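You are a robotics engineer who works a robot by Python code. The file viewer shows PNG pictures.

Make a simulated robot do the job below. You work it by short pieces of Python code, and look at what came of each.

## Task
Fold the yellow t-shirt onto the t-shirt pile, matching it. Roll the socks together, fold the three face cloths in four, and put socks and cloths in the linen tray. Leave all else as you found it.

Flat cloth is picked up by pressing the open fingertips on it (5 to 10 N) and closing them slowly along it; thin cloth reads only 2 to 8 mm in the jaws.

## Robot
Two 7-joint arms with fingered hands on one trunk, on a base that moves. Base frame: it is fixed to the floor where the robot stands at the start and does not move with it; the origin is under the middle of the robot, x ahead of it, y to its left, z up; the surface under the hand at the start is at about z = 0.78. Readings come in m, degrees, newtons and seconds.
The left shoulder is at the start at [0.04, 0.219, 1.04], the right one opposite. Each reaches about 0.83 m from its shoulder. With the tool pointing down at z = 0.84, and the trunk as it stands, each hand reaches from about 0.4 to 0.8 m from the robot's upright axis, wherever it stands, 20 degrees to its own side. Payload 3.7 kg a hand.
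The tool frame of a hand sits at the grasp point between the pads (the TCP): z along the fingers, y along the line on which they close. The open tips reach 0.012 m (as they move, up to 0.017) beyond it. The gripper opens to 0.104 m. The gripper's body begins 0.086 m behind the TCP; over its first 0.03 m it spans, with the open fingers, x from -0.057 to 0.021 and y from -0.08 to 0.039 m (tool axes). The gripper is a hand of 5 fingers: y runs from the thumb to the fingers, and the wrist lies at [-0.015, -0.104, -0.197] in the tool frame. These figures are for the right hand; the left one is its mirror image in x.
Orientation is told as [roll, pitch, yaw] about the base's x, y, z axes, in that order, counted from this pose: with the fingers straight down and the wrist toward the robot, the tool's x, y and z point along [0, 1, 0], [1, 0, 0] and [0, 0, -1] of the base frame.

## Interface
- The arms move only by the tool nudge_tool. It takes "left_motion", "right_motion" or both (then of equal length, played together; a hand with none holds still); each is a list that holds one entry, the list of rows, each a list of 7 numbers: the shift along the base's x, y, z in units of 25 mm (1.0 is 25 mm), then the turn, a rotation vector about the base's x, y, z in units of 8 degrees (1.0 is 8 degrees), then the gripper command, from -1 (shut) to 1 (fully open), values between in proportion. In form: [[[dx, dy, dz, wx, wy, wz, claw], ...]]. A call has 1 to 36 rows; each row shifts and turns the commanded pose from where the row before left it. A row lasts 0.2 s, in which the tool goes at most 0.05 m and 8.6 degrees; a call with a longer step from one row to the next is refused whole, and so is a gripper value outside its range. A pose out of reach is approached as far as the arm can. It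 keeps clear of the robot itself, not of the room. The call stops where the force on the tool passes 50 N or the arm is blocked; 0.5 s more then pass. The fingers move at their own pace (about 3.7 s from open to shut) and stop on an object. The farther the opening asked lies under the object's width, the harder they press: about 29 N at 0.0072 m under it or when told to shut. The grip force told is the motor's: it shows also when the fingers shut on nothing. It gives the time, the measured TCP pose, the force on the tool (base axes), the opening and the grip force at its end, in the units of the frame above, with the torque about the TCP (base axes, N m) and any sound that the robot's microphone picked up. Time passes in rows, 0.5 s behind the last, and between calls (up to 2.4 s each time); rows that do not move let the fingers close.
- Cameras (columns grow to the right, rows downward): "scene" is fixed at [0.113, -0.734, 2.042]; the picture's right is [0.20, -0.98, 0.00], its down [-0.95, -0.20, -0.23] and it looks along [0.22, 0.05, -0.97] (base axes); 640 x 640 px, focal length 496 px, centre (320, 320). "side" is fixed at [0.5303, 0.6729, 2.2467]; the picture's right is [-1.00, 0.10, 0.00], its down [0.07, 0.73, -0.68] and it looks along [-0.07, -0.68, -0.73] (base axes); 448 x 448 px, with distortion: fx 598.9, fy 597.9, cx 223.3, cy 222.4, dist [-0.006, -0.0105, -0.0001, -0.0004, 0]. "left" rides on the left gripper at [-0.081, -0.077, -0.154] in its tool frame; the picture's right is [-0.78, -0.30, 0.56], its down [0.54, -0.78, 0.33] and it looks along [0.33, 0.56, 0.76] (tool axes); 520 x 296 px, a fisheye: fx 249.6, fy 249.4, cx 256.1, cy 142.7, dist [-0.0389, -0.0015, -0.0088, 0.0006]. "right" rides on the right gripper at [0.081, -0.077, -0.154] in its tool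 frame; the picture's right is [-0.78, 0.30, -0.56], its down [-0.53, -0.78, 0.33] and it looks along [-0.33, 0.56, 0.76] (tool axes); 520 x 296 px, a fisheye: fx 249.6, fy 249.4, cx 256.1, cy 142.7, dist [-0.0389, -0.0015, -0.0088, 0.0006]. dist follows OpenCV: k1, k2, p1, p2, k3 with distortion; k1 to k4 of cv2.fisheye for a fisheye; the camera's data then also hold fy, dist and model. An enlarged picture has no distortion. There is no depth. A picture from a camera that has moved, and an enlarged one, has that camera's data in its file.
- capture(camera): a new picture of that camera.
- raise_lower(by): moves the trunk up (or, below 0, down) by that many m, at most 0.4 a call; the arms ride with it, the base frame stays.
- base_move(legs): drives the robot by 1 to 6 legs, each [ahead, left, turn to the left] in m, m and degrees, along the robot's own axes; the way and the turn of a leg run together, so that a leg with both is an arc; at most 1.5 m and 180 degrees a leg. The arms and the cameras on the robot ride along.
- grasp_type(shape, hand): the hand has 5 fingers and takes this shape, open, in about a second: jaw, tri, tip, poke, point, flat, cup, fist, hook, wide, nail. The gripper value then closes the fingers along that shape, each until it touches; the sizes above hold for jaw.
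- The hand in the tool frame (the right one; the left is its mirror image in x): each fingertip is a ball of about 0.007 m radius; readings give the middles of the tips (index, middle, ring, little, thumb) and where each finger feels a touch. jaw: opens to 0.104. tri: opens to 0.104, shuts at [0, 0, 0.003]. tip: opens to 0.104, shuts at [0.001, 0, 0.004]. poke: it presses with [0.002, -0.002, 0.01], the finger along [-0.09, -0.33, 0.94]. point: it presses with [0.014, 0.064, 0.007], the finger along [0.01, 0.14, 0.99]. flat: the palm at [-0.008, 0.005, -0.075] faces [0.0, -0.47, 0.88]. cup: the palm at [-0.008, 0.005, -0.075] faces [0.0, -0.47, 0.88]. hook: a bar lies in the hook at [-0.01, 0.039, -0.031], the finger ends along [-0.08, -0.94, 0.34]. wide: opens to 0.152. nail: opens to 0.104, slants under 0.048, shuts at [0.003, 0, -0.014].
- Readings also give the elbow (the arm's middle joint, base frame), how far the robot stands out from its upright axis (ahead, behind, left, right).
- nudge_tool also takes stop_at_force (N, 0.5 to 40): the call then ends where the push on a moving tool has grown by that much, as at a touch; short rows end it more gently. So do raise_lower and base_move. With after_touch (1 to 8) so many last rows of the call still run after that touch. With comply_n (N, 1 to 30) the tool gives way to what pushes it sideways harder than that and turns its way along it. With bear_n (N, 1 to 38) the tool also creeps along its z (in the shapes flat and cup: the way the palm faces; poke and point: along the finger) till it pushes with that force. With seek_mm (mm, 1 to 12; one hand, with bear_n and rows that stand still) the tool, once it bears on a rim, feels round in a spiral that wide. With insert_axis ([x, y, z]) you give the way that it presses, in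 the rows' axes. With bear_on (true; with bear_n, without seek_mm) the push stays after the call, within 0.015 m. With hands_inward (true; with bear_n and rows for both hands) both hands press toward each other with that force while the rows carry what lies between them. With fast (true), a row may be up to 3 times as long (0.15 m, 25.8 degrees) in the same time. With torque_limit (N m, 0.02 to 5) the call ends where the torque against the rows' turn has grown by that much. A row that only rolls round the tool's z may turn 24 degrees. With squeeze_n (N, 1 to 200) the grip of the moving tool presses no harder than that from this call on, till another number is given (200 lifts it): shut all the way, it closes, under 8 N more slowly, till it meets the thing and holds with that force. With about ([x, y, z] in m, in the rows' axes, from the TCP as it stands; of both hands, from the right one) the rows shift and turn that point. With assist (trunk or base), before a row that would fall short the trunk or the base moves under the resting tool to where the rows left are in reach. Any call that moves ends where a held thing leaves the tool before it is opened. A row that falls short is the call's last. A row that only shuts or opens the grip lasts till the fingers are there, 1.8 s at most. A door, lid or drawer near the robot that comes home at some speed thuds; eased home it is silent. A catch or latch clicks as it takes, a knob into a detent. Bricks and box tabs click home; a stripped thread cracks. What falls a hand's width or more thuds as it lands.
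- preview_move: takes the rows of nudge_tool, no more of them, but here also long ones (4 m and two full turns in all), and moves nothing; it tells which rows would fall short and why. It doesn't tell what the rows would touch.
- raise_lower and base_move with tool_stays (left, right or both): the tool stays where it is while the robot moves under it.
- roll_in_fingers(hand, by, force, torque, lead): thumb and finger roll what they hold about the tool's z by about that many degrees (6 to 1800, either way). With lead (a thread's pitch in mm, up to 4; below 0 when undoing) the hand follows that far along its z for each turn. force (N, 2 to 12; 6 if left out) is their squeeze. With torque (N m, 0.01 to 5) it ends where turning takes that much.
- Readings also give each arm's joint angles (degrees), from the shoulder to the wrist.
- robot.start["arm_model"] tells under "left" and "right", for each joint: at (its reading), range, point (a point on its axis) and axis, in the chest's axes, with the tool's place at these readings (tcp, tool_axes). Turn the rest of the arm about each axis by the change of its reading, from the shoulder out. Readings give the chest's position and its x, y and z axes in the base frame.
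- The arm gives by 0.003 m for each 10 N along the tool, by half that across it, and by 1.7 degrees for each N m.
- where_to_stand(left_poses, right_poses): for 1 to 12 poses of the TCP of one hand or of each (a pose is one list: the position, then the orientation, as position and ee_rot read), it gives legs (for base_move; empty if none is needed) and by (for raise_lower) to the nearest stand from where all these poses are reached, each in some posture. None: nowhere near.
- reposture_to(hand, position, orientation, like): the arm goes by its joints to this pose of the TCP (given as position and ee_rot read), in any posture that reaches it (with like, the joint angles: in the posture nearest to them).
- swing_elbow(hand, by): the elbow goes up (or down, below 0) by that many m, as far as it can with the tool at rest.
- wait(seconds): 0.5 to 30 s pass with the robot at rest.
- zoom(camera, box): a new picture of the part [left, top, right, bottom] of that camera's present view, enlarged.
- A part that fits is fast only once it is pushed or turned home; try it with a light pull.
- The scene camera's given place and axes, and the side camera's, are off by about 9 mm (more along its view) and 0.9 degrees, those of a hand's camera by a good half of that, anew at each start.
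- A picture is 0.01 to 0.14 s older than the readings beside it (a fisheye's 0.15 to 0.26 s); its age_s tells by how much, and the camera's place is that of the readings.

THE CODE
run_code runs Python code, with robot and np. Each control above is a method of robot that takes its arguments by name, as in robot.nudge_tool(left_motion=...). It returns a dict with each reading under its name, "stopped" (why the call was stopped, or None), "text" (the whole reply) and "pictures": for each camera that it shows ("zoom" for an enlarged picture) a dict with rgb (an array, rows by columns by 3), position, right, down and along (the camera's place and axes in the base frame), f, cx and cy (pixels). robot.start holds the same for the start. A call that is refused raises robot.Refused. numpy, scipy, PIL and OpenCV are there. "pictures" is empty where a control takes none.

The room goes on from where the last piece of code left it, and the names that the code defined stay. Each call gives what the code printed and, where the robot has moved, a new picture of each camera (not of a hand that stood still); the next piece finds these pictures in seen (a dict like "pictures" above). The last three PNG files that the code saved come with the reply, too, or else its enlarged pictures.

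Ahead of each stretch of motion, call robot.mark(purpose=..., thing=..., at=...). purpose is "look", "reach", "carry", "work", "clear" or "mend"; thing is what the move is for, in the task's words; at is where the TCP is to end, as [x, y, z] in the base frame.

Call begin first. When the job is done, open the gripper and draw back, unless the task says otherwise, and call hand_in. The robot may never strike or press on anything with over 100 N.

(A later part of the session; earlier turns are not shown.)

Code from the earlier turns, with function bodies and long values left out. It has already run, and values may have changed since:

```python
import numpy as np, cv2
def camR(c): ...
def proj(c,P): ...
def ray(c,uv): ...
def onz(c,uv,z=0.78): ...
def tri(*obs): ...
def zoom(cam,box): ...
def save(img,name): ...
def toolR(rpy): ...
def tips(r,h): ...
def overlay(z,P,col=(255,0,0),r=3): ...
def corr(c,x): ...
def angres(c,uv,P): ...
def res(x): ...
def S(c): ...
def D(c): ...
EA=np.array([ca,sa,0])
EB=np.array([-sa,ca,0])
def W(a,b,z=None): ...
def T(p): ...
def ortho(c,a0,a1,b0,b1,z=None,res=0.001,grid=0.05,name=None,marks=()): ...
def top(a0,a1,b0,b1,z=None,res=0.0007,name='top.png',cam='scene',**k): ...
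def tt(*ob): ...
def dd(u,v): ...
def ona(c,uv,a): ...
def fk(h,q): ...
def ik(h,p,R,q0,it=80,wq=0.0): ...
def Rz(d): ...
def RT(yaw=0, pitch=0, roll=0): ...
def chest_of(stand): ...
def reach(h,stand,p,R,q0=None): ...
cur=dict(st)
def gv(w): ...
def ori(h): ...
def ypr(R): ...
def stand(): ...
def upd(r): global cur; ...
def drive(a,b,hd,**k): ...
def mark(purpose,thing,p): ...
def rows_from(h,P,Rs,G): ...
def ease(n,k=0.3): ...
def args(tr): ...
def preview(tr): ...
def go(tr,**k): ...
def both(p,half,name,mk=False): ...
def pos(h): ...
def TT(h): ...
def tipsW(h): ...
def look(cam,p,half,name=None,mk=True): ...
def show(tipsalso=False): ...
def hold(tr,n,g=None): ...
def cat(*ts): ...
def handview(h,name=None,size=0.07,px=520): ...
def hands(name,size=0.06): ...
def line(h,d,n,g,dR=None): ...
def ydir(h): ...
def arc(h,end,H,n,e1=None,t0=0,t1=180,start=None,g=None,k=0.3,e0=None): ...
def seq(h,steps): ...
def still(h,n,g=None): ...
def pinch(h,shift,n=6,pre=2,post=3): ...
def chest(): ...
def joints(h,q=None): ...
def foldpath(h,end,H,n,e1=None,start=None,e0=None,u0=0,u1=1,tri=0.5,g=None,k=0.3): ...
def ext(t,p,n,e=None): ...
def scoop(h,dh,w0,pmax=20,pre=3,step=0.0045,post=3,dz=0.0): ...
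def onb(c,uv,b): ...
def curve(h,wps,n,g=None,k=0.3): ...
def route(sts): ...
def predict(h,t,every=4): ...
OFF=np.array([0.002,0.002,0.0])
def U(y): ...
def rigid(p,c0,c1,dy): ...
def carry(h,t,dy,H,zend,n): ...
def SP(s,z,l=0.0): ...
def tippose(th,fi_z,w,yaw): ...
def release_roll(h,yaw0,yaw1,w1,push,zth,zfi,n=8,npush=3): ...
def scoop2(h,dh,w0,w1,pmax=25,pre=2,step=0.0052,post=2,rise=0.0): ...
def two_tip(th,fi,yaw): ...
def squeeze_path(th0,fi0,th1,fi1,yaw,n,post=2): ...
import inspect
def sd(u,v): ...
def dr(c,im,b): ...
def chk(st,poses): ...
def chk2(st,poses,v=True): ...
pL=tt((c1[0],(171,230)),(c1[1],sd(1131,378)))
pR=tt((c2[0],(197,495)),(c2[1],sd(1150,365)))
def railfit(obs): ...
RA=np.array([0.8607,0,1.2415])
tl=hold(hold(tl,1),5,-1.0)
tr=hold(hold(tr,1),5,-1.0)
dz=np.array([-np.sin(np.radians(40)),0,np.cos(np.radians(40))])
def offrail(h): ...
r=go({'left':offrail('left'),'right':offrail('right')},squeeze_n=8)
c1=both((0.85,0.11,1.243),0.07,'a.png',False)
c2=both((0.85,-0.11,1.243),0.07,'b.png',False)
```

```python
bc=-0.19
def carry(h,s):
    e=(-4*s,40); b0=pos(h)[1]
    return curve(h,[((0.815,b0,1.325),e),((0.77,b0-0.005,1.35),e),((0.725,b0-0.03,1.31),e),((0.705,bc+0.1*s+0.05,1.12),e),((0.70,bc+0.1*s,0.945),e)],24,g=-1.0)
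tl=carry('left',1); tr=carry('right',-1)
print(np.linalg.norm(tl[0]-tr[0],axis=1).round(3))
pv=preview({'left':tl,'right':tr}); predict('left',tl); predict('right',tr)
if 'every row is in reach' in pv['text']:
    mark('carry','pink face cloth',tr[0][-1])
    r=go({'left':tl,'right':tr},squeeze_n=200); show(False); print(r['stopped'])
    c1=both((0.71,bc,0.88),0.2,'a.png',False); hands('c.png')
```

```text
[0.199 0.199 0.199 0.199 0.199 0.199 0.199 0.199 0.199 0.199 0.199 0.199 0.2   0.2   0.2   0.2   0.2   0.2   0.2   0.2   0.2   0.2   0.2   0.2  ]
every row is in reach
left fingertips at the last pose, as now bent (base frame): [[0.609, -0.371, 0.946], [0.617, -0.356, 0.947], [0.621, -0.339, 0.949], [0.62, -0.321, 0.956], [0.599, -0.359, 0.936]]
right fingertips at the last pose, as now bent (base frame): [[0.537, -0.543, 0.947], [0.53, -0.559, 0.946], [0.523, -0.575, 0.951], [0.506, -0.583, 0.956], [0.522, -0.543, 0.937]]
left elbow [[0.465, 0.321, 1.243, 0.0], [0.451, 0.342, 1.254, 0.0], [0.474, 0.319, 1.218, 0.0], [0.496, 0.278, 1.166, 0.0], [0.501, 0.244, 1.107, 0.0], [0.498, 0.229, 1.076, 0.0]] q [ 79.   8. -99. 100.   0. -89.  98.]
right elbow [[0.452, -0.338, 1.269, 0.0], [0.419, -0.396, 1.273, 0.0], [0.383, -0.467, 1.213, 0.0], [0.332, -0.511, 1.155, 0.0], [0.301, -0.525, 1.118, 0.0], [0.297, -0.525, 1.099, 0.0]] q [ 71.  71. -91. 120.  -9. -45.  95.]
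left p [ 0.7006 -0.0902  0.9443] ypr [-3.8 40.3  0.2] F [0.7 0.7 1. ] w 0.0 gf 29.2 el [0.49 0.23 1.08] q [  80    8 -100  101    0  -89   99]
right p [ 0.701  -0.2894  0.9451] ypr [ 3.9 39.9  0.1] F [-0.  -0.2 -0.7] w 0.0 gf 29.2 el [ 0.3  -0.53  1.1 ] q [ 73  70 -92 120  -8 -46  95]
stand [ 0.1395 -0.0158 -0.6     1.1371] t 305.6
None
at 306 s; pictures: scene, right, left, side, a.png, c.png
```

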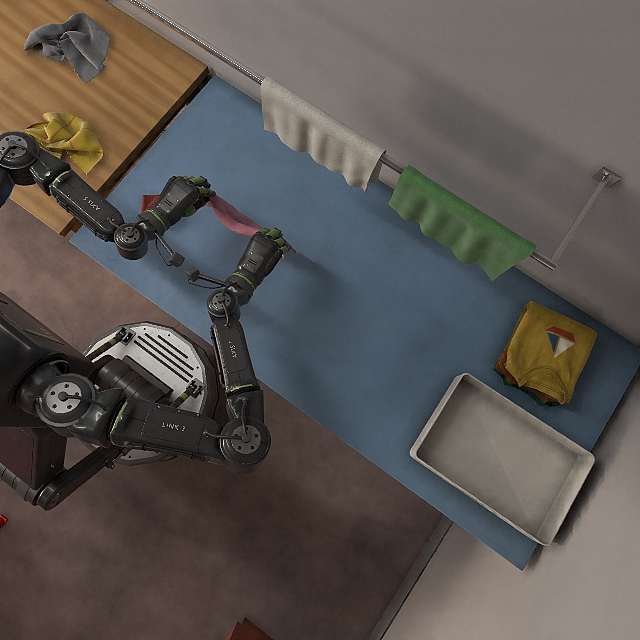

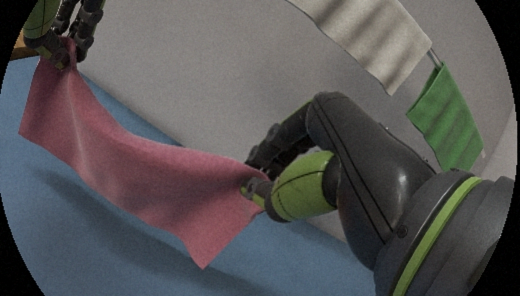

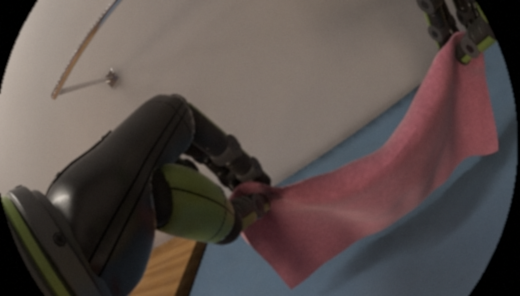

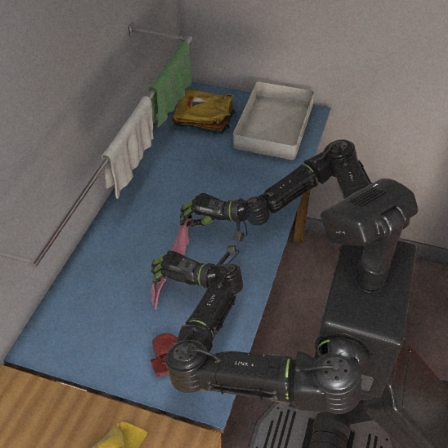

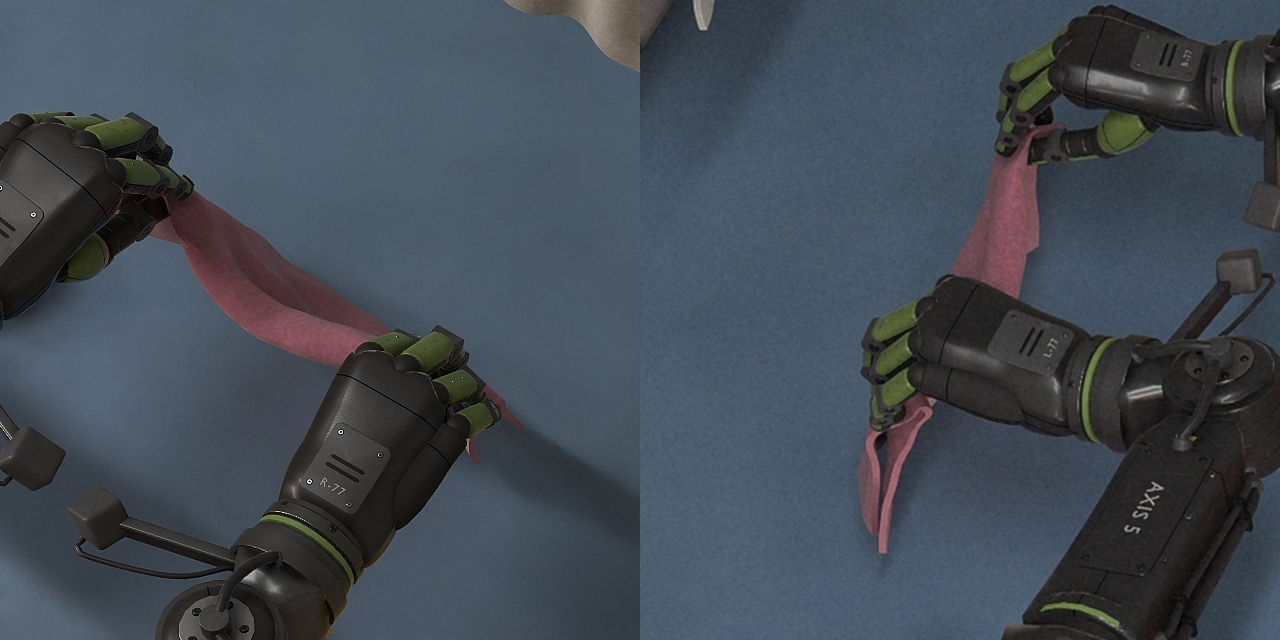

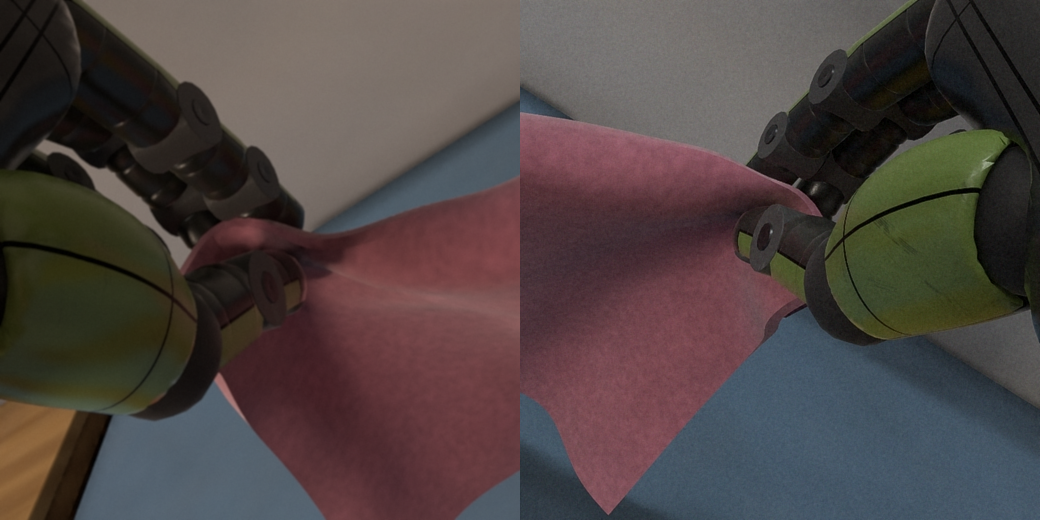

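```python
c1=both((0.705,-0.06,0.87),0.09,'a.png',False); c2=both((0.705,-0.32,0.87),0.09,'b.png',False)
L=robot.capture(camera='left')['pictures']['left']; Rr=robot.capture(camera='right')['pictures']['right']
save(np.vstack([cv2.resize(L['rgb'],(1040,592),interpolation=cv2.INTER_CUBIC),cv2.resize(Rr['rgb'],(1040,592),interpolation=cv2.INTER_CUBIC)]),'c.png')
print({k:v for k,v in L.items() if k!='rgb'})
```

```text
{'position': array([ 0.4261, -0.362 ,  1.0121]), 'right': array([-0.2333, -0.7503, -0.6185]), 'down': array([-0.091 ,  0.6502, -0.7543]), 'along': array([ 0.9682, -0.1197, -0.2199]), 'f': 249.6, 'cx': 256.1, 'cy': 142.7, 'fy': 249.4, 'dist': array([-0.0389, -0.0015, -0.0088,  0.0006]), 'model': 'fisheye', 'age_s': 0.224}
at 306 s; pictures: a.png, b.png, c.png
```

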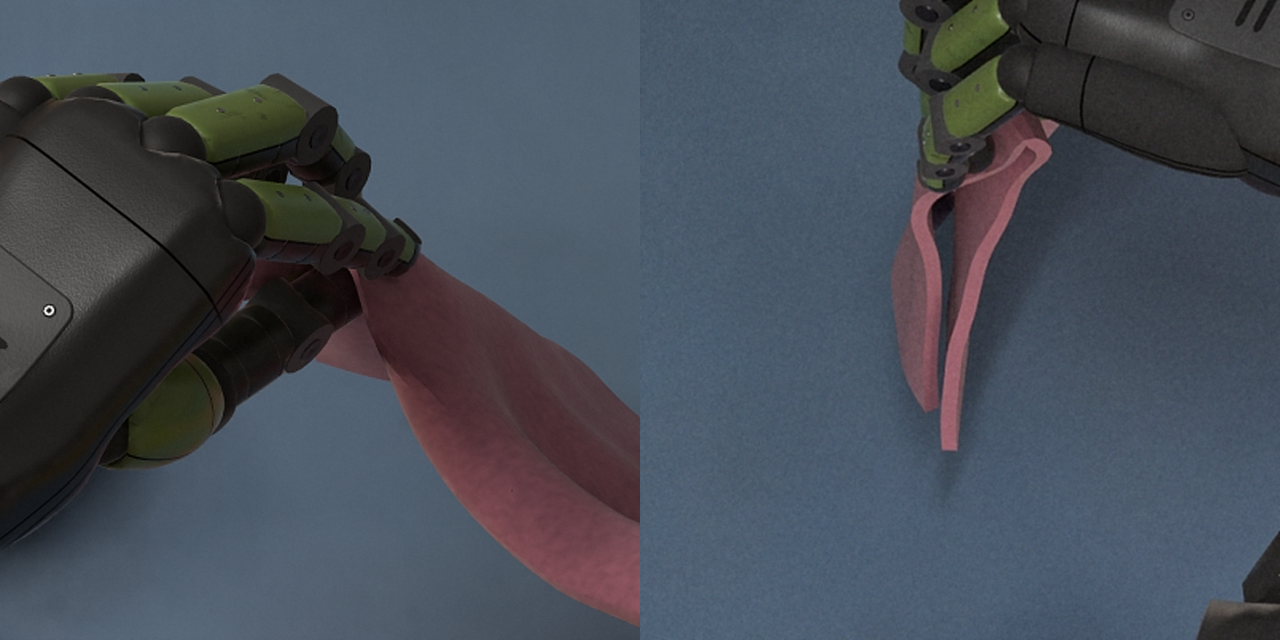

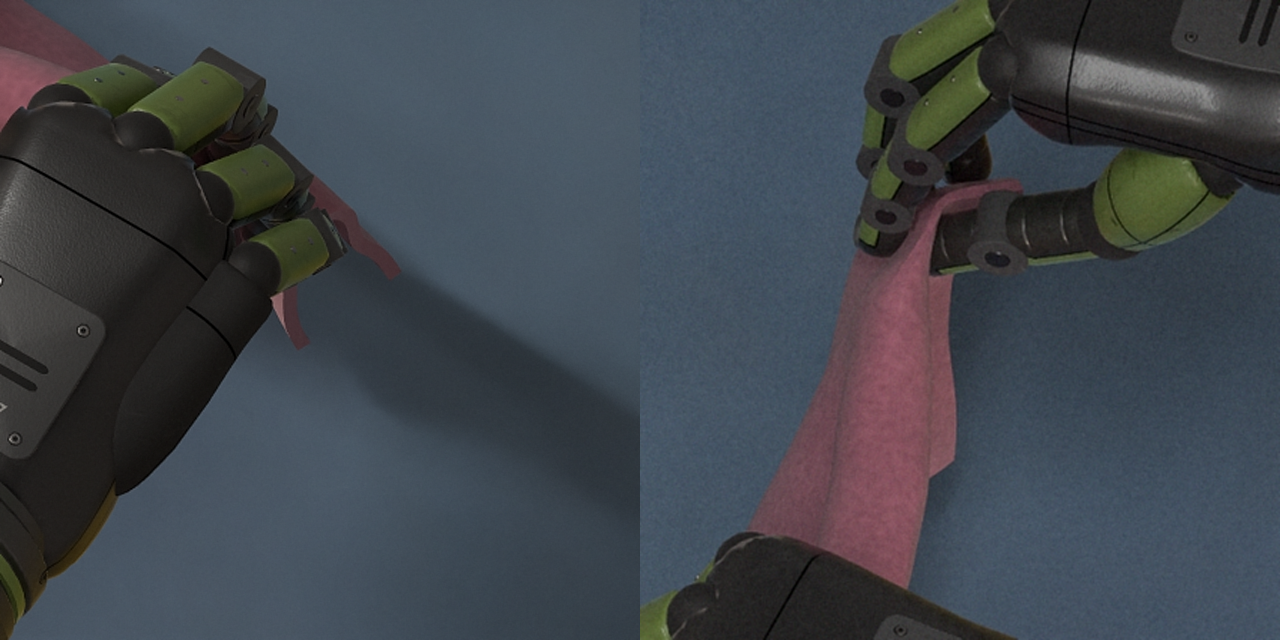

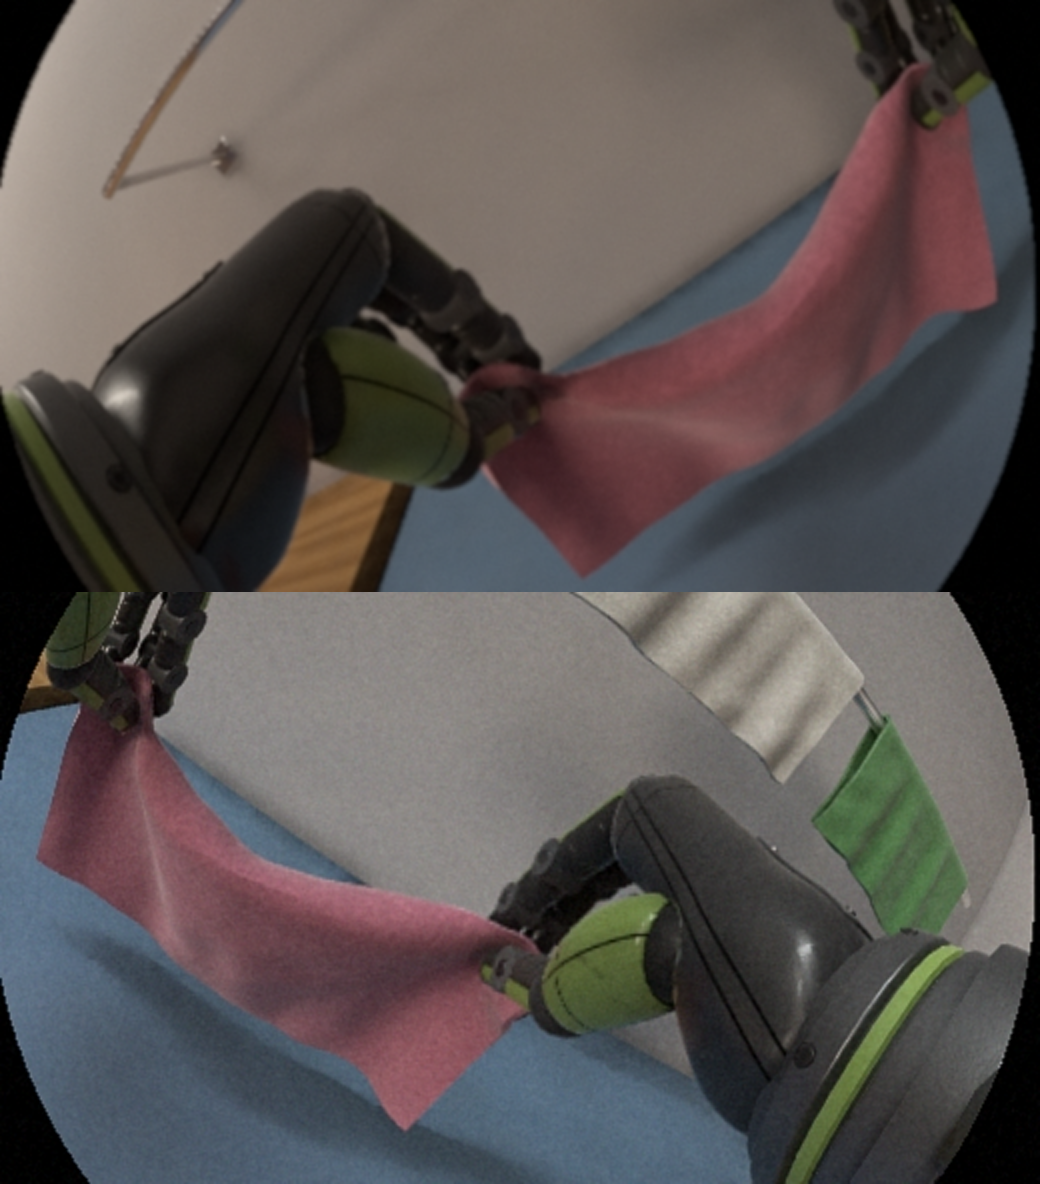

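```python
def Hc(c):
    c=dict(c); c['position']=np.array(c['position'])+W(*OFF); return c
Lc,Rc_=Hc(L),Hc(Rr)
print('FL',tt((c1[1],sd(949,450)),(Lc,(292,288)),(Rc_,(19,133))))
print('FR',tt((c2[0],(302,349)),(c2[1],sd(954,461))), tt((c2[0],(302,349)),(Rc_,(203,269))))
print('BL',[onb(c1[1],sd(931,411),b) for b in (-0.055,-0.06,-0.065)])
print('BR',[onz(c2[0],(396,277),z) for z in (0.82,0.83)])
print('mid top',ona(Lc,(365,158),0.695),ona(Rc_,(150,142),0.695),'mid bottom',ona(Lc,(400,219),0.695),ona(Rc_,(120,208),0.695))
```

```text
FL (array([ 0.7098, -0.0482,  0.8224]), [0.001, 0.0111, 0.0104])
FR (array([ 0.7063, -0.3079,  0.8261]), [0.0002, 0.0002]) (array([ 0.7052, -0.3092,  0.8337]), [0.0009, 0.0009])
BL [array([ 0.7172, -0.055 ,  0.8308]), array([ 0.72  , -0.06  ,  0.8228]), array([ 0.7229, -0.065 ,  0.8147])]
BR [array([ 0.5553, -0.5839,  0.82  ]), array([ 0.5518, -0.5851,  0.83  ])]
mid top [ 0.695  -0.1703  0.9189] [ 0.695  -0.2049  0.9318] mid bottom [ 0.695  -0.172   0.8436] [ 0.695  -0.209   0.8617]
at 306 s; pictures: none, as the robot has not moved
```

```python
def lay1(h,s,bc,a0=0.70,sep=0.104):
    e=(-4*s,40); b=bc+sep*s
    return curve(h,[((a0-0.008,b,0.91),e),((a0-0.038,b,0.878),e),((a0-0.078,b,0.843),e),((a0-0.112,b,0.815),e),((a0-0.132,b,0.801),(-4*s,38))],14,g=-1.0)
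def rel1(t,s,p2,e2):
    p=t[0][-1]; R=t[1][-1]
    d=np.array([[0,0,0.001],[0,0,0.003],[-0.002,0,0.005],[-0.008,0,0.006],[-0.018,0,0.008],[-0.030,0,0.014],[-0.036,0,0.03]])
    t=cat(t,(p+d,[R]*len(d),[gv(0.066)]*len(d)))
    return ext(t,p2,8,e2)
tl=rel1(lay1('left',1,bc),1,(0.55,-0.05,0.90),(-50,12)); tr=rel1(lay1('right',-1,bc),-1,(0.57,-0.37,0.90),(50,12))
pv=preview({'left':tl,'right':tr}); predict('left',tl); predict('right',tr)
```

```text
every row is in reach
left fingertips at the last pose, as now bent (base frame): [[0.479, -0.273, 0.896], [0.495, -0.267, 0.897], [0.506, -0.253, 0.901], [0.524, -0.252, 0.912], [0.481, -0.257, 0.896]]
right fingertips at the last pose, as now bent (base frame): [[0.379, -0.558, 0.897], [0.384, -0.573, 0.897], [0.381, -0.593, 0.901], [0.391, -0.605, 0.912], [0.369, -0.568, 0.897]]
left elbow [[0.497, 0.228, 1.075, 0.0], [0.489, 0.227, 1.045, 0.0], [0.477, 0.217, 1.01, 0.0], [0.463, 0.207, 0.981, 0.0], [0.463, 0.207, 0.981, 0.0], [0.463, 0.198, 0.981, 0.0], [0.481, 0.298, 1.064, 0.0], [0.469, 0.346, 1.169, 0.0]] q [  98.   30. -113.  124.   35.  -43.   73.]
right elbow [[0.3, -0.525, 1.098, 0.0], [0.288, -0.527, 1.081, 0.0], [0.267, -0.532, 1.07, 0.0], [0.254, -0.533, 1.063, 0.0], [0.25, -0.535, 1.066, 0.0], [0.226, -0.543, 1.086, 0.0], [0.176, -0.551, 1.145, 0.0], [0.229, -0.542, 1.197, 0.0]] q [-26. 104.   3. 104. -30.  32. 107.]
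at 306 s; pictures: scene, side
```

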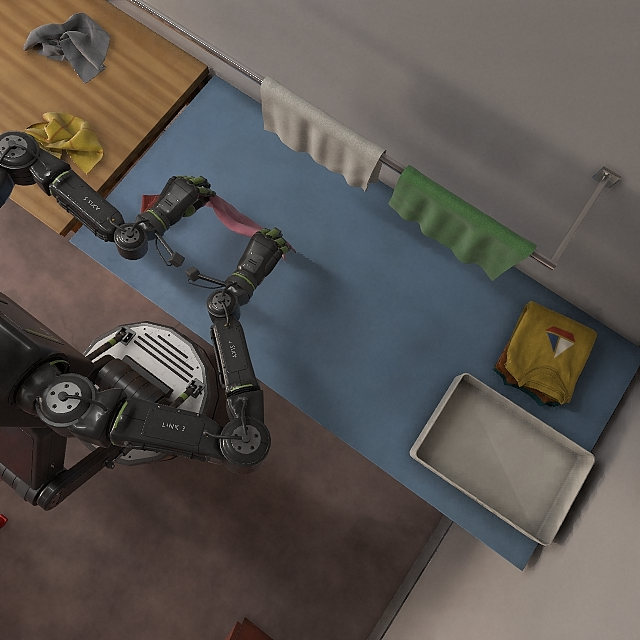

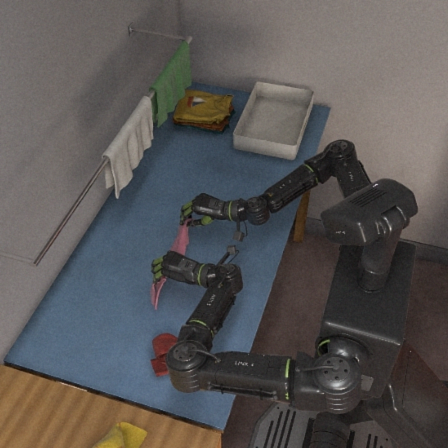

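```python
def rel1(t,s,p2,e2):
    p=t[0][-1]; R=t[1][-1]; e=ypr(R)
    d=np.array([[0,0,0.001],[0,0,0.003],[-0.002,0,0.005],[-0.008,0,0.006],[-0.018,0,0.008],[-0.028,0,0.014],[-0.030,0,0.03]])
    t=cat(t,(p+d,[R]*len(d),[gv(0.066)]*len(d)))
    t=ext(t,p+[-0.005,0.015*s,0.075],3,(e[0]-6*s,e[1]-14))
    return ext(t,p2,7,e2)
tl=rel1(lay1('left',1,bc,0.705),1,(0.57,-0.04,0.90),(-55,5)); tr=rel1(lay1('right',-1,bc,0.705),-1,(0.66,-0.38,0.90),(55,5))
pv=preview({'left':tl,'right':tr})
def predq(h,t,every=3):
    c,Rc=chest(); q=cur[h+'_joint angles']
    for i,(p,R) in enumerate(zip(t[0],t[1])):
        q,e=ik(h,Rc.T@(p-c),Rc.T@R,q)
        if i%every==every-1 or i==len(t[0])-1: print(h[0],i,p.round(3),np.round(q),joints(h,q)[3].round(2),'%.3f'%e)
predq('right',tr); predq('left',tl)
```

```text
every row is in reach
left fingertips at the last pose, as now bent (base frame): [[0.5, -0.271, 0.895], [0.517, -0.266, 0.896], [0.529, -0.253, 0.902], [0.547, -0.256, 0.912], [0.503, -0.255, 0.897]]
right fingertips at the last pose, as now bent (base frame): [[0.457, -0.602, 0.895], [0.462, -0.617, 0.896], [0.462, -0.637, 0.901], [0.475, -0.647, 0.912], [0.447, -0.614, 0.897]]
r 2 [ 0.698 -0.294  0.915] [ 68.  69. -93. 117. -16. -44. 101.] [ 0.3  -0.52  1.09] 0.000
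r 5 [ 0.664 -0.294  0.875] [ 61.  71. -94. 120. -28. -48. 108.] [ 0.28 -0.53  1.08] 0.000
r 8 [ 0.624 -0.294  0.84 ] [ 54.  73. -97. 122. -39. -52. 115.] [ 0.27 -0.53  1.07] 0.000
r 11 [ 0.585 -0.294  0.809] [  48.   73. -100.  123.  -47.  -57.  120.] [ 0.26 -0.53  1.06] 0.000
r 14 [ 0.573 -0.294  0.802] [  47.   74. -100.  124.  -47.  -57.  119.] [ 0.25 -0.53  1.06] 0.000
r 17 [ 0.565 -0.294  0.807] [  47.   75. -101.  126.  -47.  -58.  119.] [ 0.25 -0.54  1.07] 0.000
r 20 [ 0.543 -0.294  0.831] [  47.   80. -101.  133.  -47.  -59.  117.] [ 0.23 -0.54  1.08] 0.000
r 23 [ 0.568 -0.309  0.876] [ 63.  88. -93. 134.  -1. -37.  85.] [ 0.21 -0.55  1.12] 0.000
r 26 [ 0.607 -0.339  0.886] [ 75.  85. -91. 114.  82. -22.  -1.] [ 0.22 -0.55  1.12] 0.000
r 29 [ 0.647 -0.37   0.897] [ 78.  73. -86.  89. 119. -48. -48.] [ 0.29 -0.53  1.12] 0.000
r 30 [ 0.66 -0.38  0.9 ] [ 80.  68. -85.  79. 121. -57. -56.] [ 0.31 -0.52  1.12] 0.000
l 2 [ 0.698 -0.086  0.914] [  77.    9. -102.   99.   -2.  -88.  101.] [0.49 0.23 1.06] 0.000
l 5 [ 0.664 -0.086  0.875] [  72.    8. -106.  101.   -7.  -92.  105.] [0.49 0.23 1.04] 0.000
l 8 [ 0.623 -0.086  0.84 ] [  68.    6. -110.  103.  -12.  -98.  108.] [0.48 0.22 1.01] 0.000
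l 11 [ 0.585 -0.086  0.809] [  63.    5. -114.  104.  -16. -102.  110.] [0.47 0.21 0.99] 0.000
l 14 [ 0.573 -0.086  0.802] [  62.    4. -114.  105.  -15. -103.  110.] [0.46 0.21 0.98] 0.000
l 17 [ 0.565 -0.086  0.807] [  62.    4. -114.  107.  -15. -105.  109.] [0.46 0.21 0.98] 0.000
l 20 [ 0.543 -0.086  0.831] [  63.    3. -114.  112.  -15. -111.  107.] [0.46 0.2  0.98] 0.000
l 23 [ 0.568 -0.071  0.876] [  71.   13. -100.  121.    7.  -98.   97.] [0.48 0.25 1.03] 0.000
l 26 [ 0.569 -0.058  0.886] [ 79.  26. -98. 124.  22. -72.  82.] [0.48 0.32 1.08] 0.000
l 29 [ 0.57  -0.044  0.897] [  89.   31. -101.  119.   47.  -50.   56.] [0.47 0.35 1.13] 0.000
l 30 [ 0.57 -0.04  0.9 ] [  93.   32. -103.  116.   58.  -44.   45.] [0.47 0.35 1.15] 0.000
at 306 s; pictures: scene, side
```

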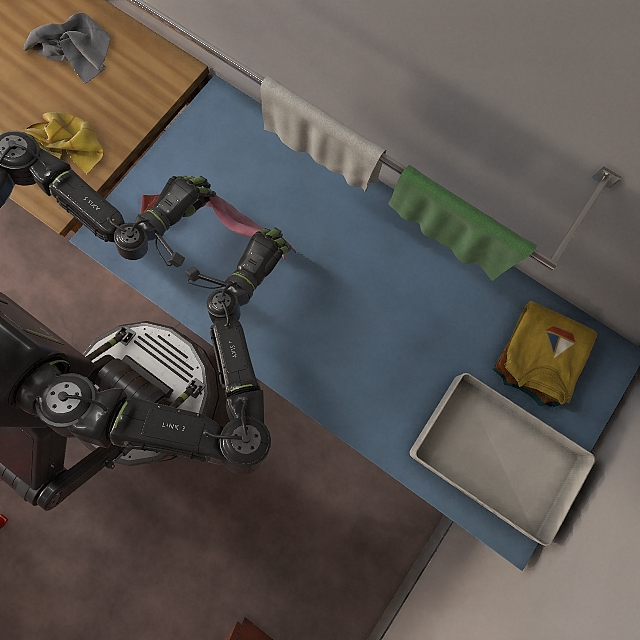

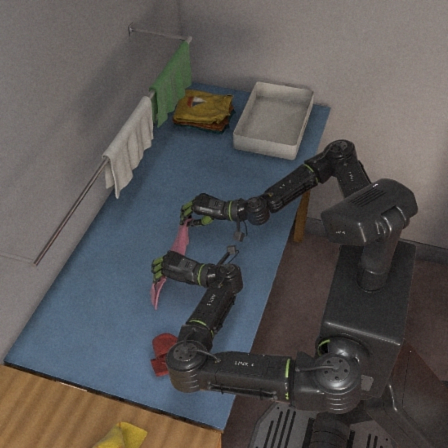

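```python
tl=lay1('left',1,bc,0.705); tr=lay1('right',-1,bc,0.705)
mark('work','pink face cloth',tr[0][-1])
r=go({'left':tl,'right':tr}); show(False); print(r['stopped'])
c1=both((0.63,bc,0.79),0.17,'a.png',False); top(0.5,0.76,bc-0.17,bc+0.17,res=0.0004,name='b.png')
```

```text
left p [ 0.5727 -0.0855  0.8013] ypr [-4.4 38.   0.1] F [0.5 0.6 1.2] w 0.0 gf 28.7 el [0.44 0.22 0.95] q [  54    8 -107  106  -23 -100  102]
right p [ 0.5727 -0.2948  0.8012] ypr [ 3.9 38.2 -0.1] F [ 0.2 -0.1 -0.3] w 0.0 gf 29.0 el [ 0.25 -0.54  1.06] q [ 45  74 -98 124 -47 -57 118]
stand [ 0.1395 -0.0158 -0.6     1.1368] t 309.5
None
at 310 s; pictures: scene, right, left, side, a.png, b.png
```

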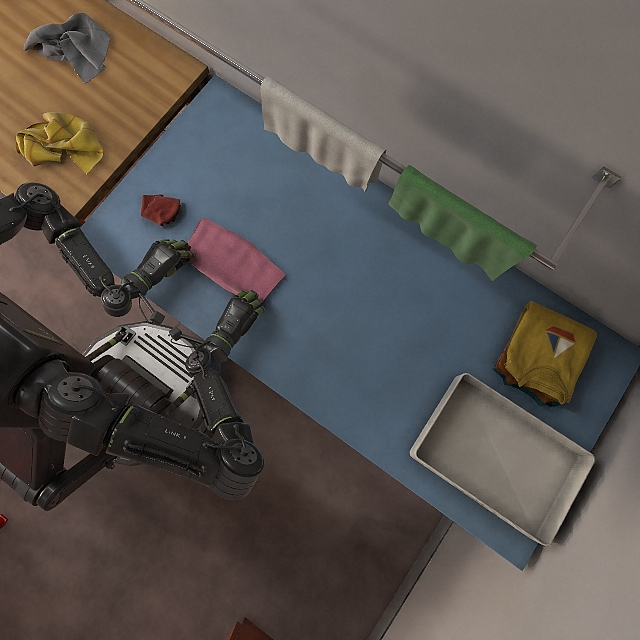

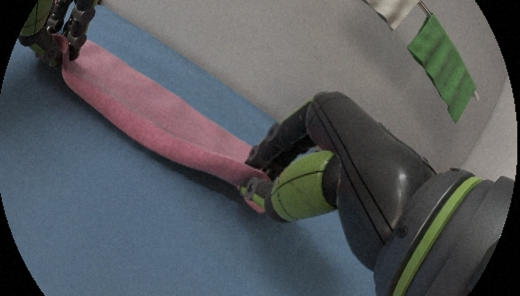

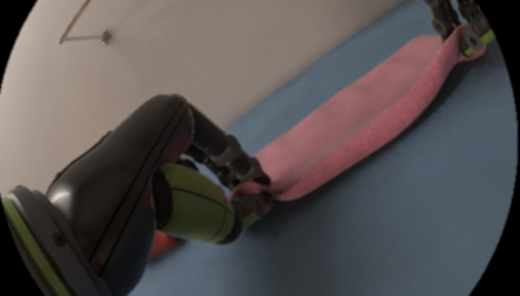

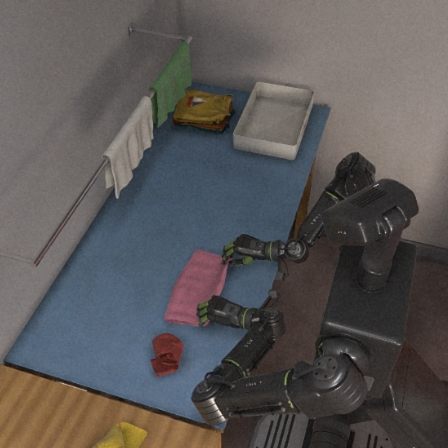

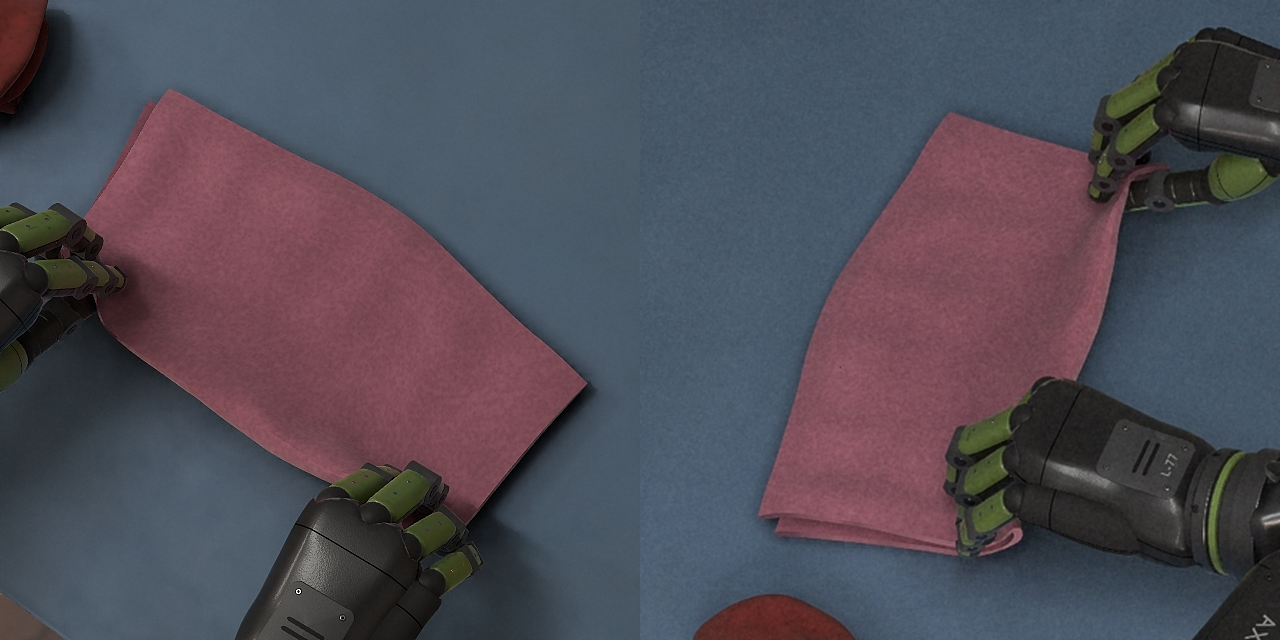

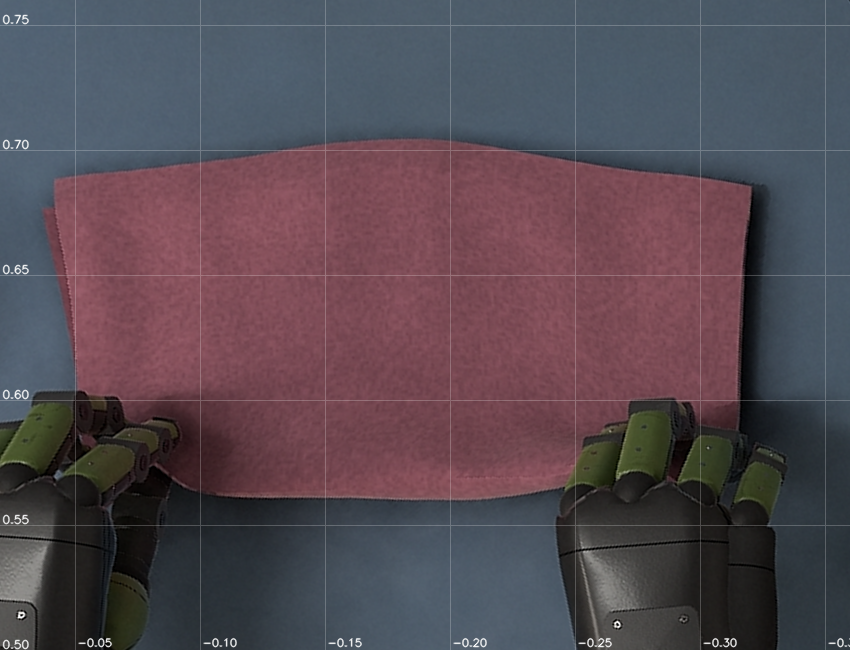

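```python
def rel1(h,s,p2,e2):
    p=pos(h); R=ori(h); e=ypr(R)
    d=np.array([[0,0,0.001],[0,0,0.003],[-0.002,0,0.005],[-0.008,0,0.006],[-0.018,0,0.008],[-0.028,0,0.014],[-0.030,0,0.03]])
    t=(p+d,[R]*len(d),[gv(0.068)]*len(d))
    t=ext(t,p+[-0.005,0.015*s,0.08],3,(e[0]-4*s,e[1]-22))
    return ext(t,p2,7,e2)
tl=rel1('left',1,(0.565,-0.05,0.90),(-58,0)); tr=rel1('right',-1,(0.66,-0.38,0.90),(58,0))
pv=preview({'left':tl,'right':tr})
if 'every row is in reach' in pv['text']:
    mark('clear','pink face cloth',tr[0][-1])
    r=go({'left':tl,'right':tr}); show(False); print(r['stopped'])
    c1=both((0.63,bc,0.79),0.17,'a.png',True); top(0.5,0.76,bc-0.17,bc+0.17,z=0.79,res=0.0004,name='b.png'); top(0.5,0.76,bc-0.17,bc+0.17,z=0.79,res=0.0004,name='c.png',cam='side')
```

```text
every row is in reach
left fingertips at the last pose, as now bent (base frame): [[0.491, -0.278, 0.895], [0.508, -0.275, 0.896], [0.521, -0.263, 0.902], [0.539, -0.267, 0.912], [0.495, -0.263, 0.898]]
right fingertips at the last pose, as now bent (base frame): [[0.456, -0.601, 0.895], [0.463, -0.616, 0.896], [0.465, -0.636, 0.901], [0.478, -0.645, 0.911], [0.448, -0.613, 0.898]]
left p [ 0.5654 -0.0497  0.8992] ypr [-57.7  -0.1  -0.1] F [-0.9 -1.3  1.1] w 0.0664 gf 0.2 el [0.45 0.32 1.02] q [ 64  26 -68 113  58 -73  23]
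right p [ 0.6604 -0.3793  0.8991] ypr [57.9 -0.   0.2] F [-1.9 -0.3 -1. ] w 0.0695 gf 0.0 el [ 0.32 -0.52  1.12] q [ 81  65 -84  78 116 -63 -54]
stand [ 0.1395 -0.0158 -0.6     1.1376] t 314.1
None
at 314 s; pictures: scene, right, left, side, a.png, b.png, c.png
```

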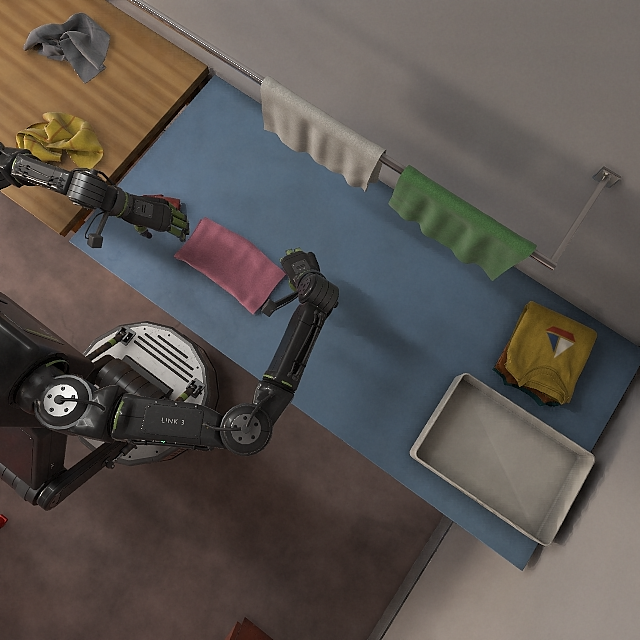

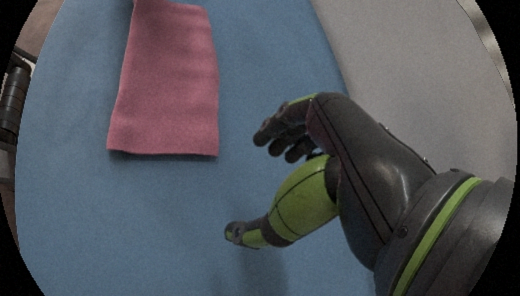

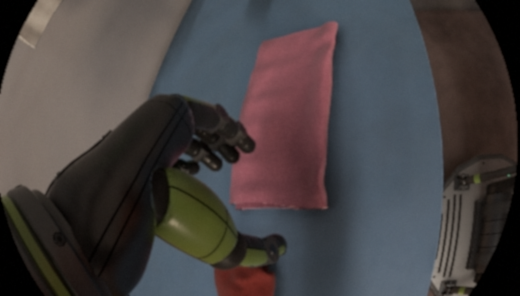

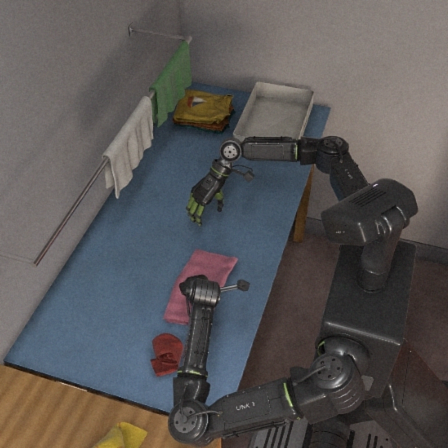

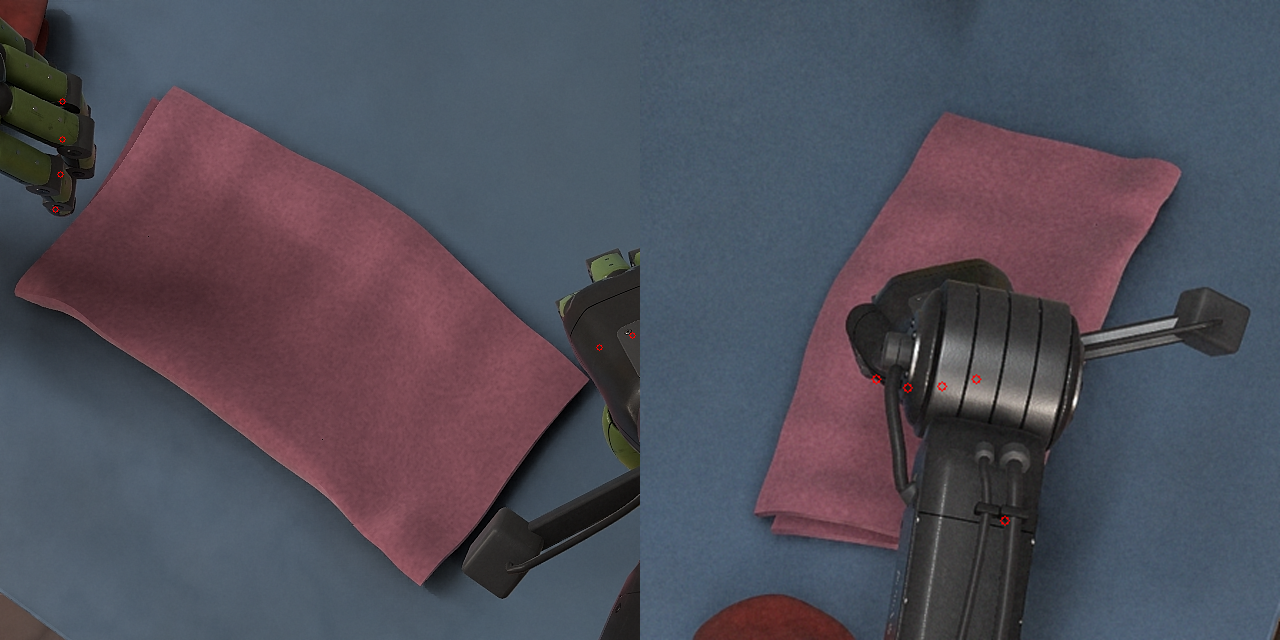

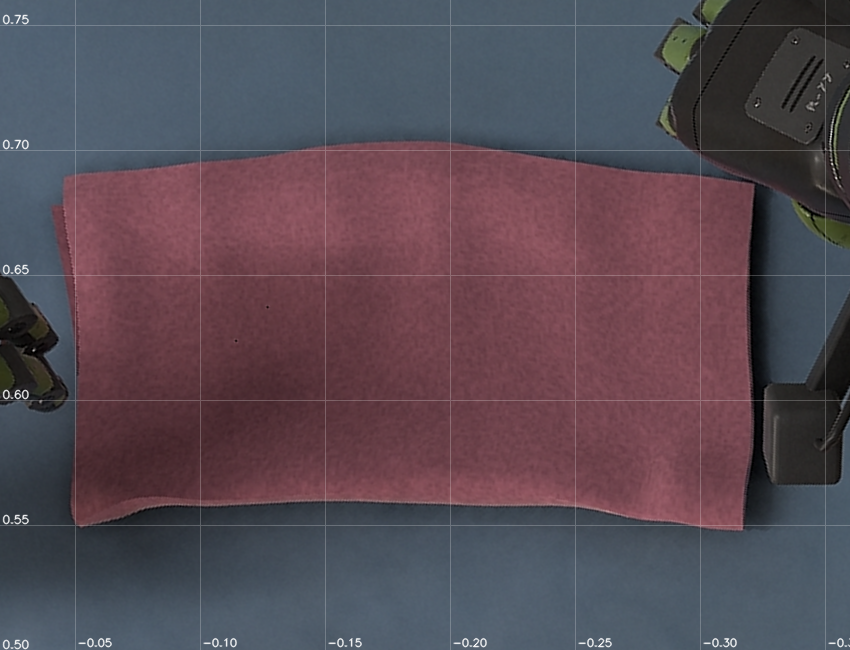

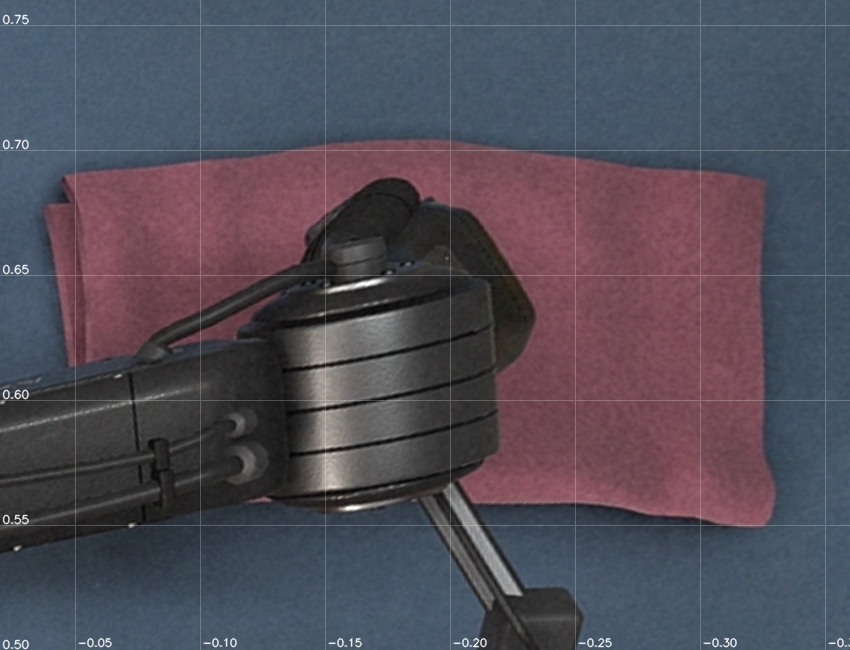

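```python
bm=-0.184
tl=curve('left',[((0.570,bm+0.04,0.86),(-84,0)),((0.573,bm,0.806),(-90,0))],11,g=gv(0.068))
tr=curve('right',[((0.667,bm-0.05,0.86),(84,0)),((0.667,bm,0.806),(90,0))],11,g=gv(0.068))
pv=preview({'left':tl,'right':tr}); predq('left',tl,4); predq('right',tr,4)
if 'every row is in reach' in pv['text']:
    mark('reach','pink face cloth',tr[0][-1])
    r=go({'left':tl,'right':tr}); show(True); print(r['stopped'])
    c1=both((0.63,bm,0.80),0.15,'a.png',True); hands('b.png')
```

```text
every row is in reach
left fingertips at the last pose, as now bent (base frame): [[0.428, -0.433, 0.803], [0.444, -0.44, 0.803], [0.459, -0.447, 0.807], [0.473, -0.454, 0.819], [0.467, -0.359, 0.804]]
right fingertips at the last pose, as now bent (base frame): [[0.547, -0.395, 0.802], [0.562, -0.402, 0.802], [0.578, -0.407, 0.806], [0.592, -0.412, 0.818], [0.52, -0.474, 0.803]]
l 3 [ 0.567 -0.098  0.888] [ 66.  18. -71. 101.  66. -68.   4.] [0.47 0.28 1.02] 0.000
l 7 [ 0.571 -0.158  0.846] [ 64.   6. -74.  84.  72. -63. -15.] [0.47 0.22 1.01] 0.000
l 10 [ 0.573 -0.184  0.806] [ 62.   1. -76.  74.  73. -60. -24.] [0.47 0.19 0.99] 0.000
r 3 [ 0.665 -0.306  0.889] [ 80.  57. -84.  77. 117. -65. -61.] [ 0.37 -0.49  1.11] 0.000
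r 7 [ 0.667 -0.22   0.85 ] [ 77.  45. -85.  75. 116. -65. -67.] [ 0.41 -0.45  1.09] 0.000
r 10 [ 0.667 -0.184  0.806] [ 73.  39. -86.  71. 115. -62. -71.] [ 0.43 -0.42  1.06] 0.000
left p [ 0.5738 -0.1838  0.8068] ypr [-90.2   0.1   0. ] F [-1.  -1.1  1.1] w 0.0664 gf 0.2 el [0.46 0.19 0.99] q [ 62   1 -75  75  73 -60 -24]
   tips [[-0.0062, 0.041, 0.0045], [0.0113, 0.041, 0.0041], [0.028, 0.0412, -0.0002], [0.0426, 0.0423, -0.0114], [-0.0003, -0.042, 0.0029]]
right p [ 0.6671 -0.1839  0.8062] ypr [90.1 -0.   0.1] F [-3.1 -0.5 -1.2] w 0.0695 gf 0.0 el [ 0.42 -0.42  1.06] q [ 74  39 -87  71 115 -62 -70]
   tips [[0.0053, 0.0413, 0.0039], [-0.0115, 0.0411, 0.0043], [-0.0277, 0.0421, 0.0004], [-0.0423, 0.0434, -0.0115], [-0.0004, -0.0419, 0.0028]]
stand [ 0.1395 -0.0158 -0.6     1.1372] t 317.5
None
at 318 s; pictures: scene, right, left, side, a.png, b.png
```

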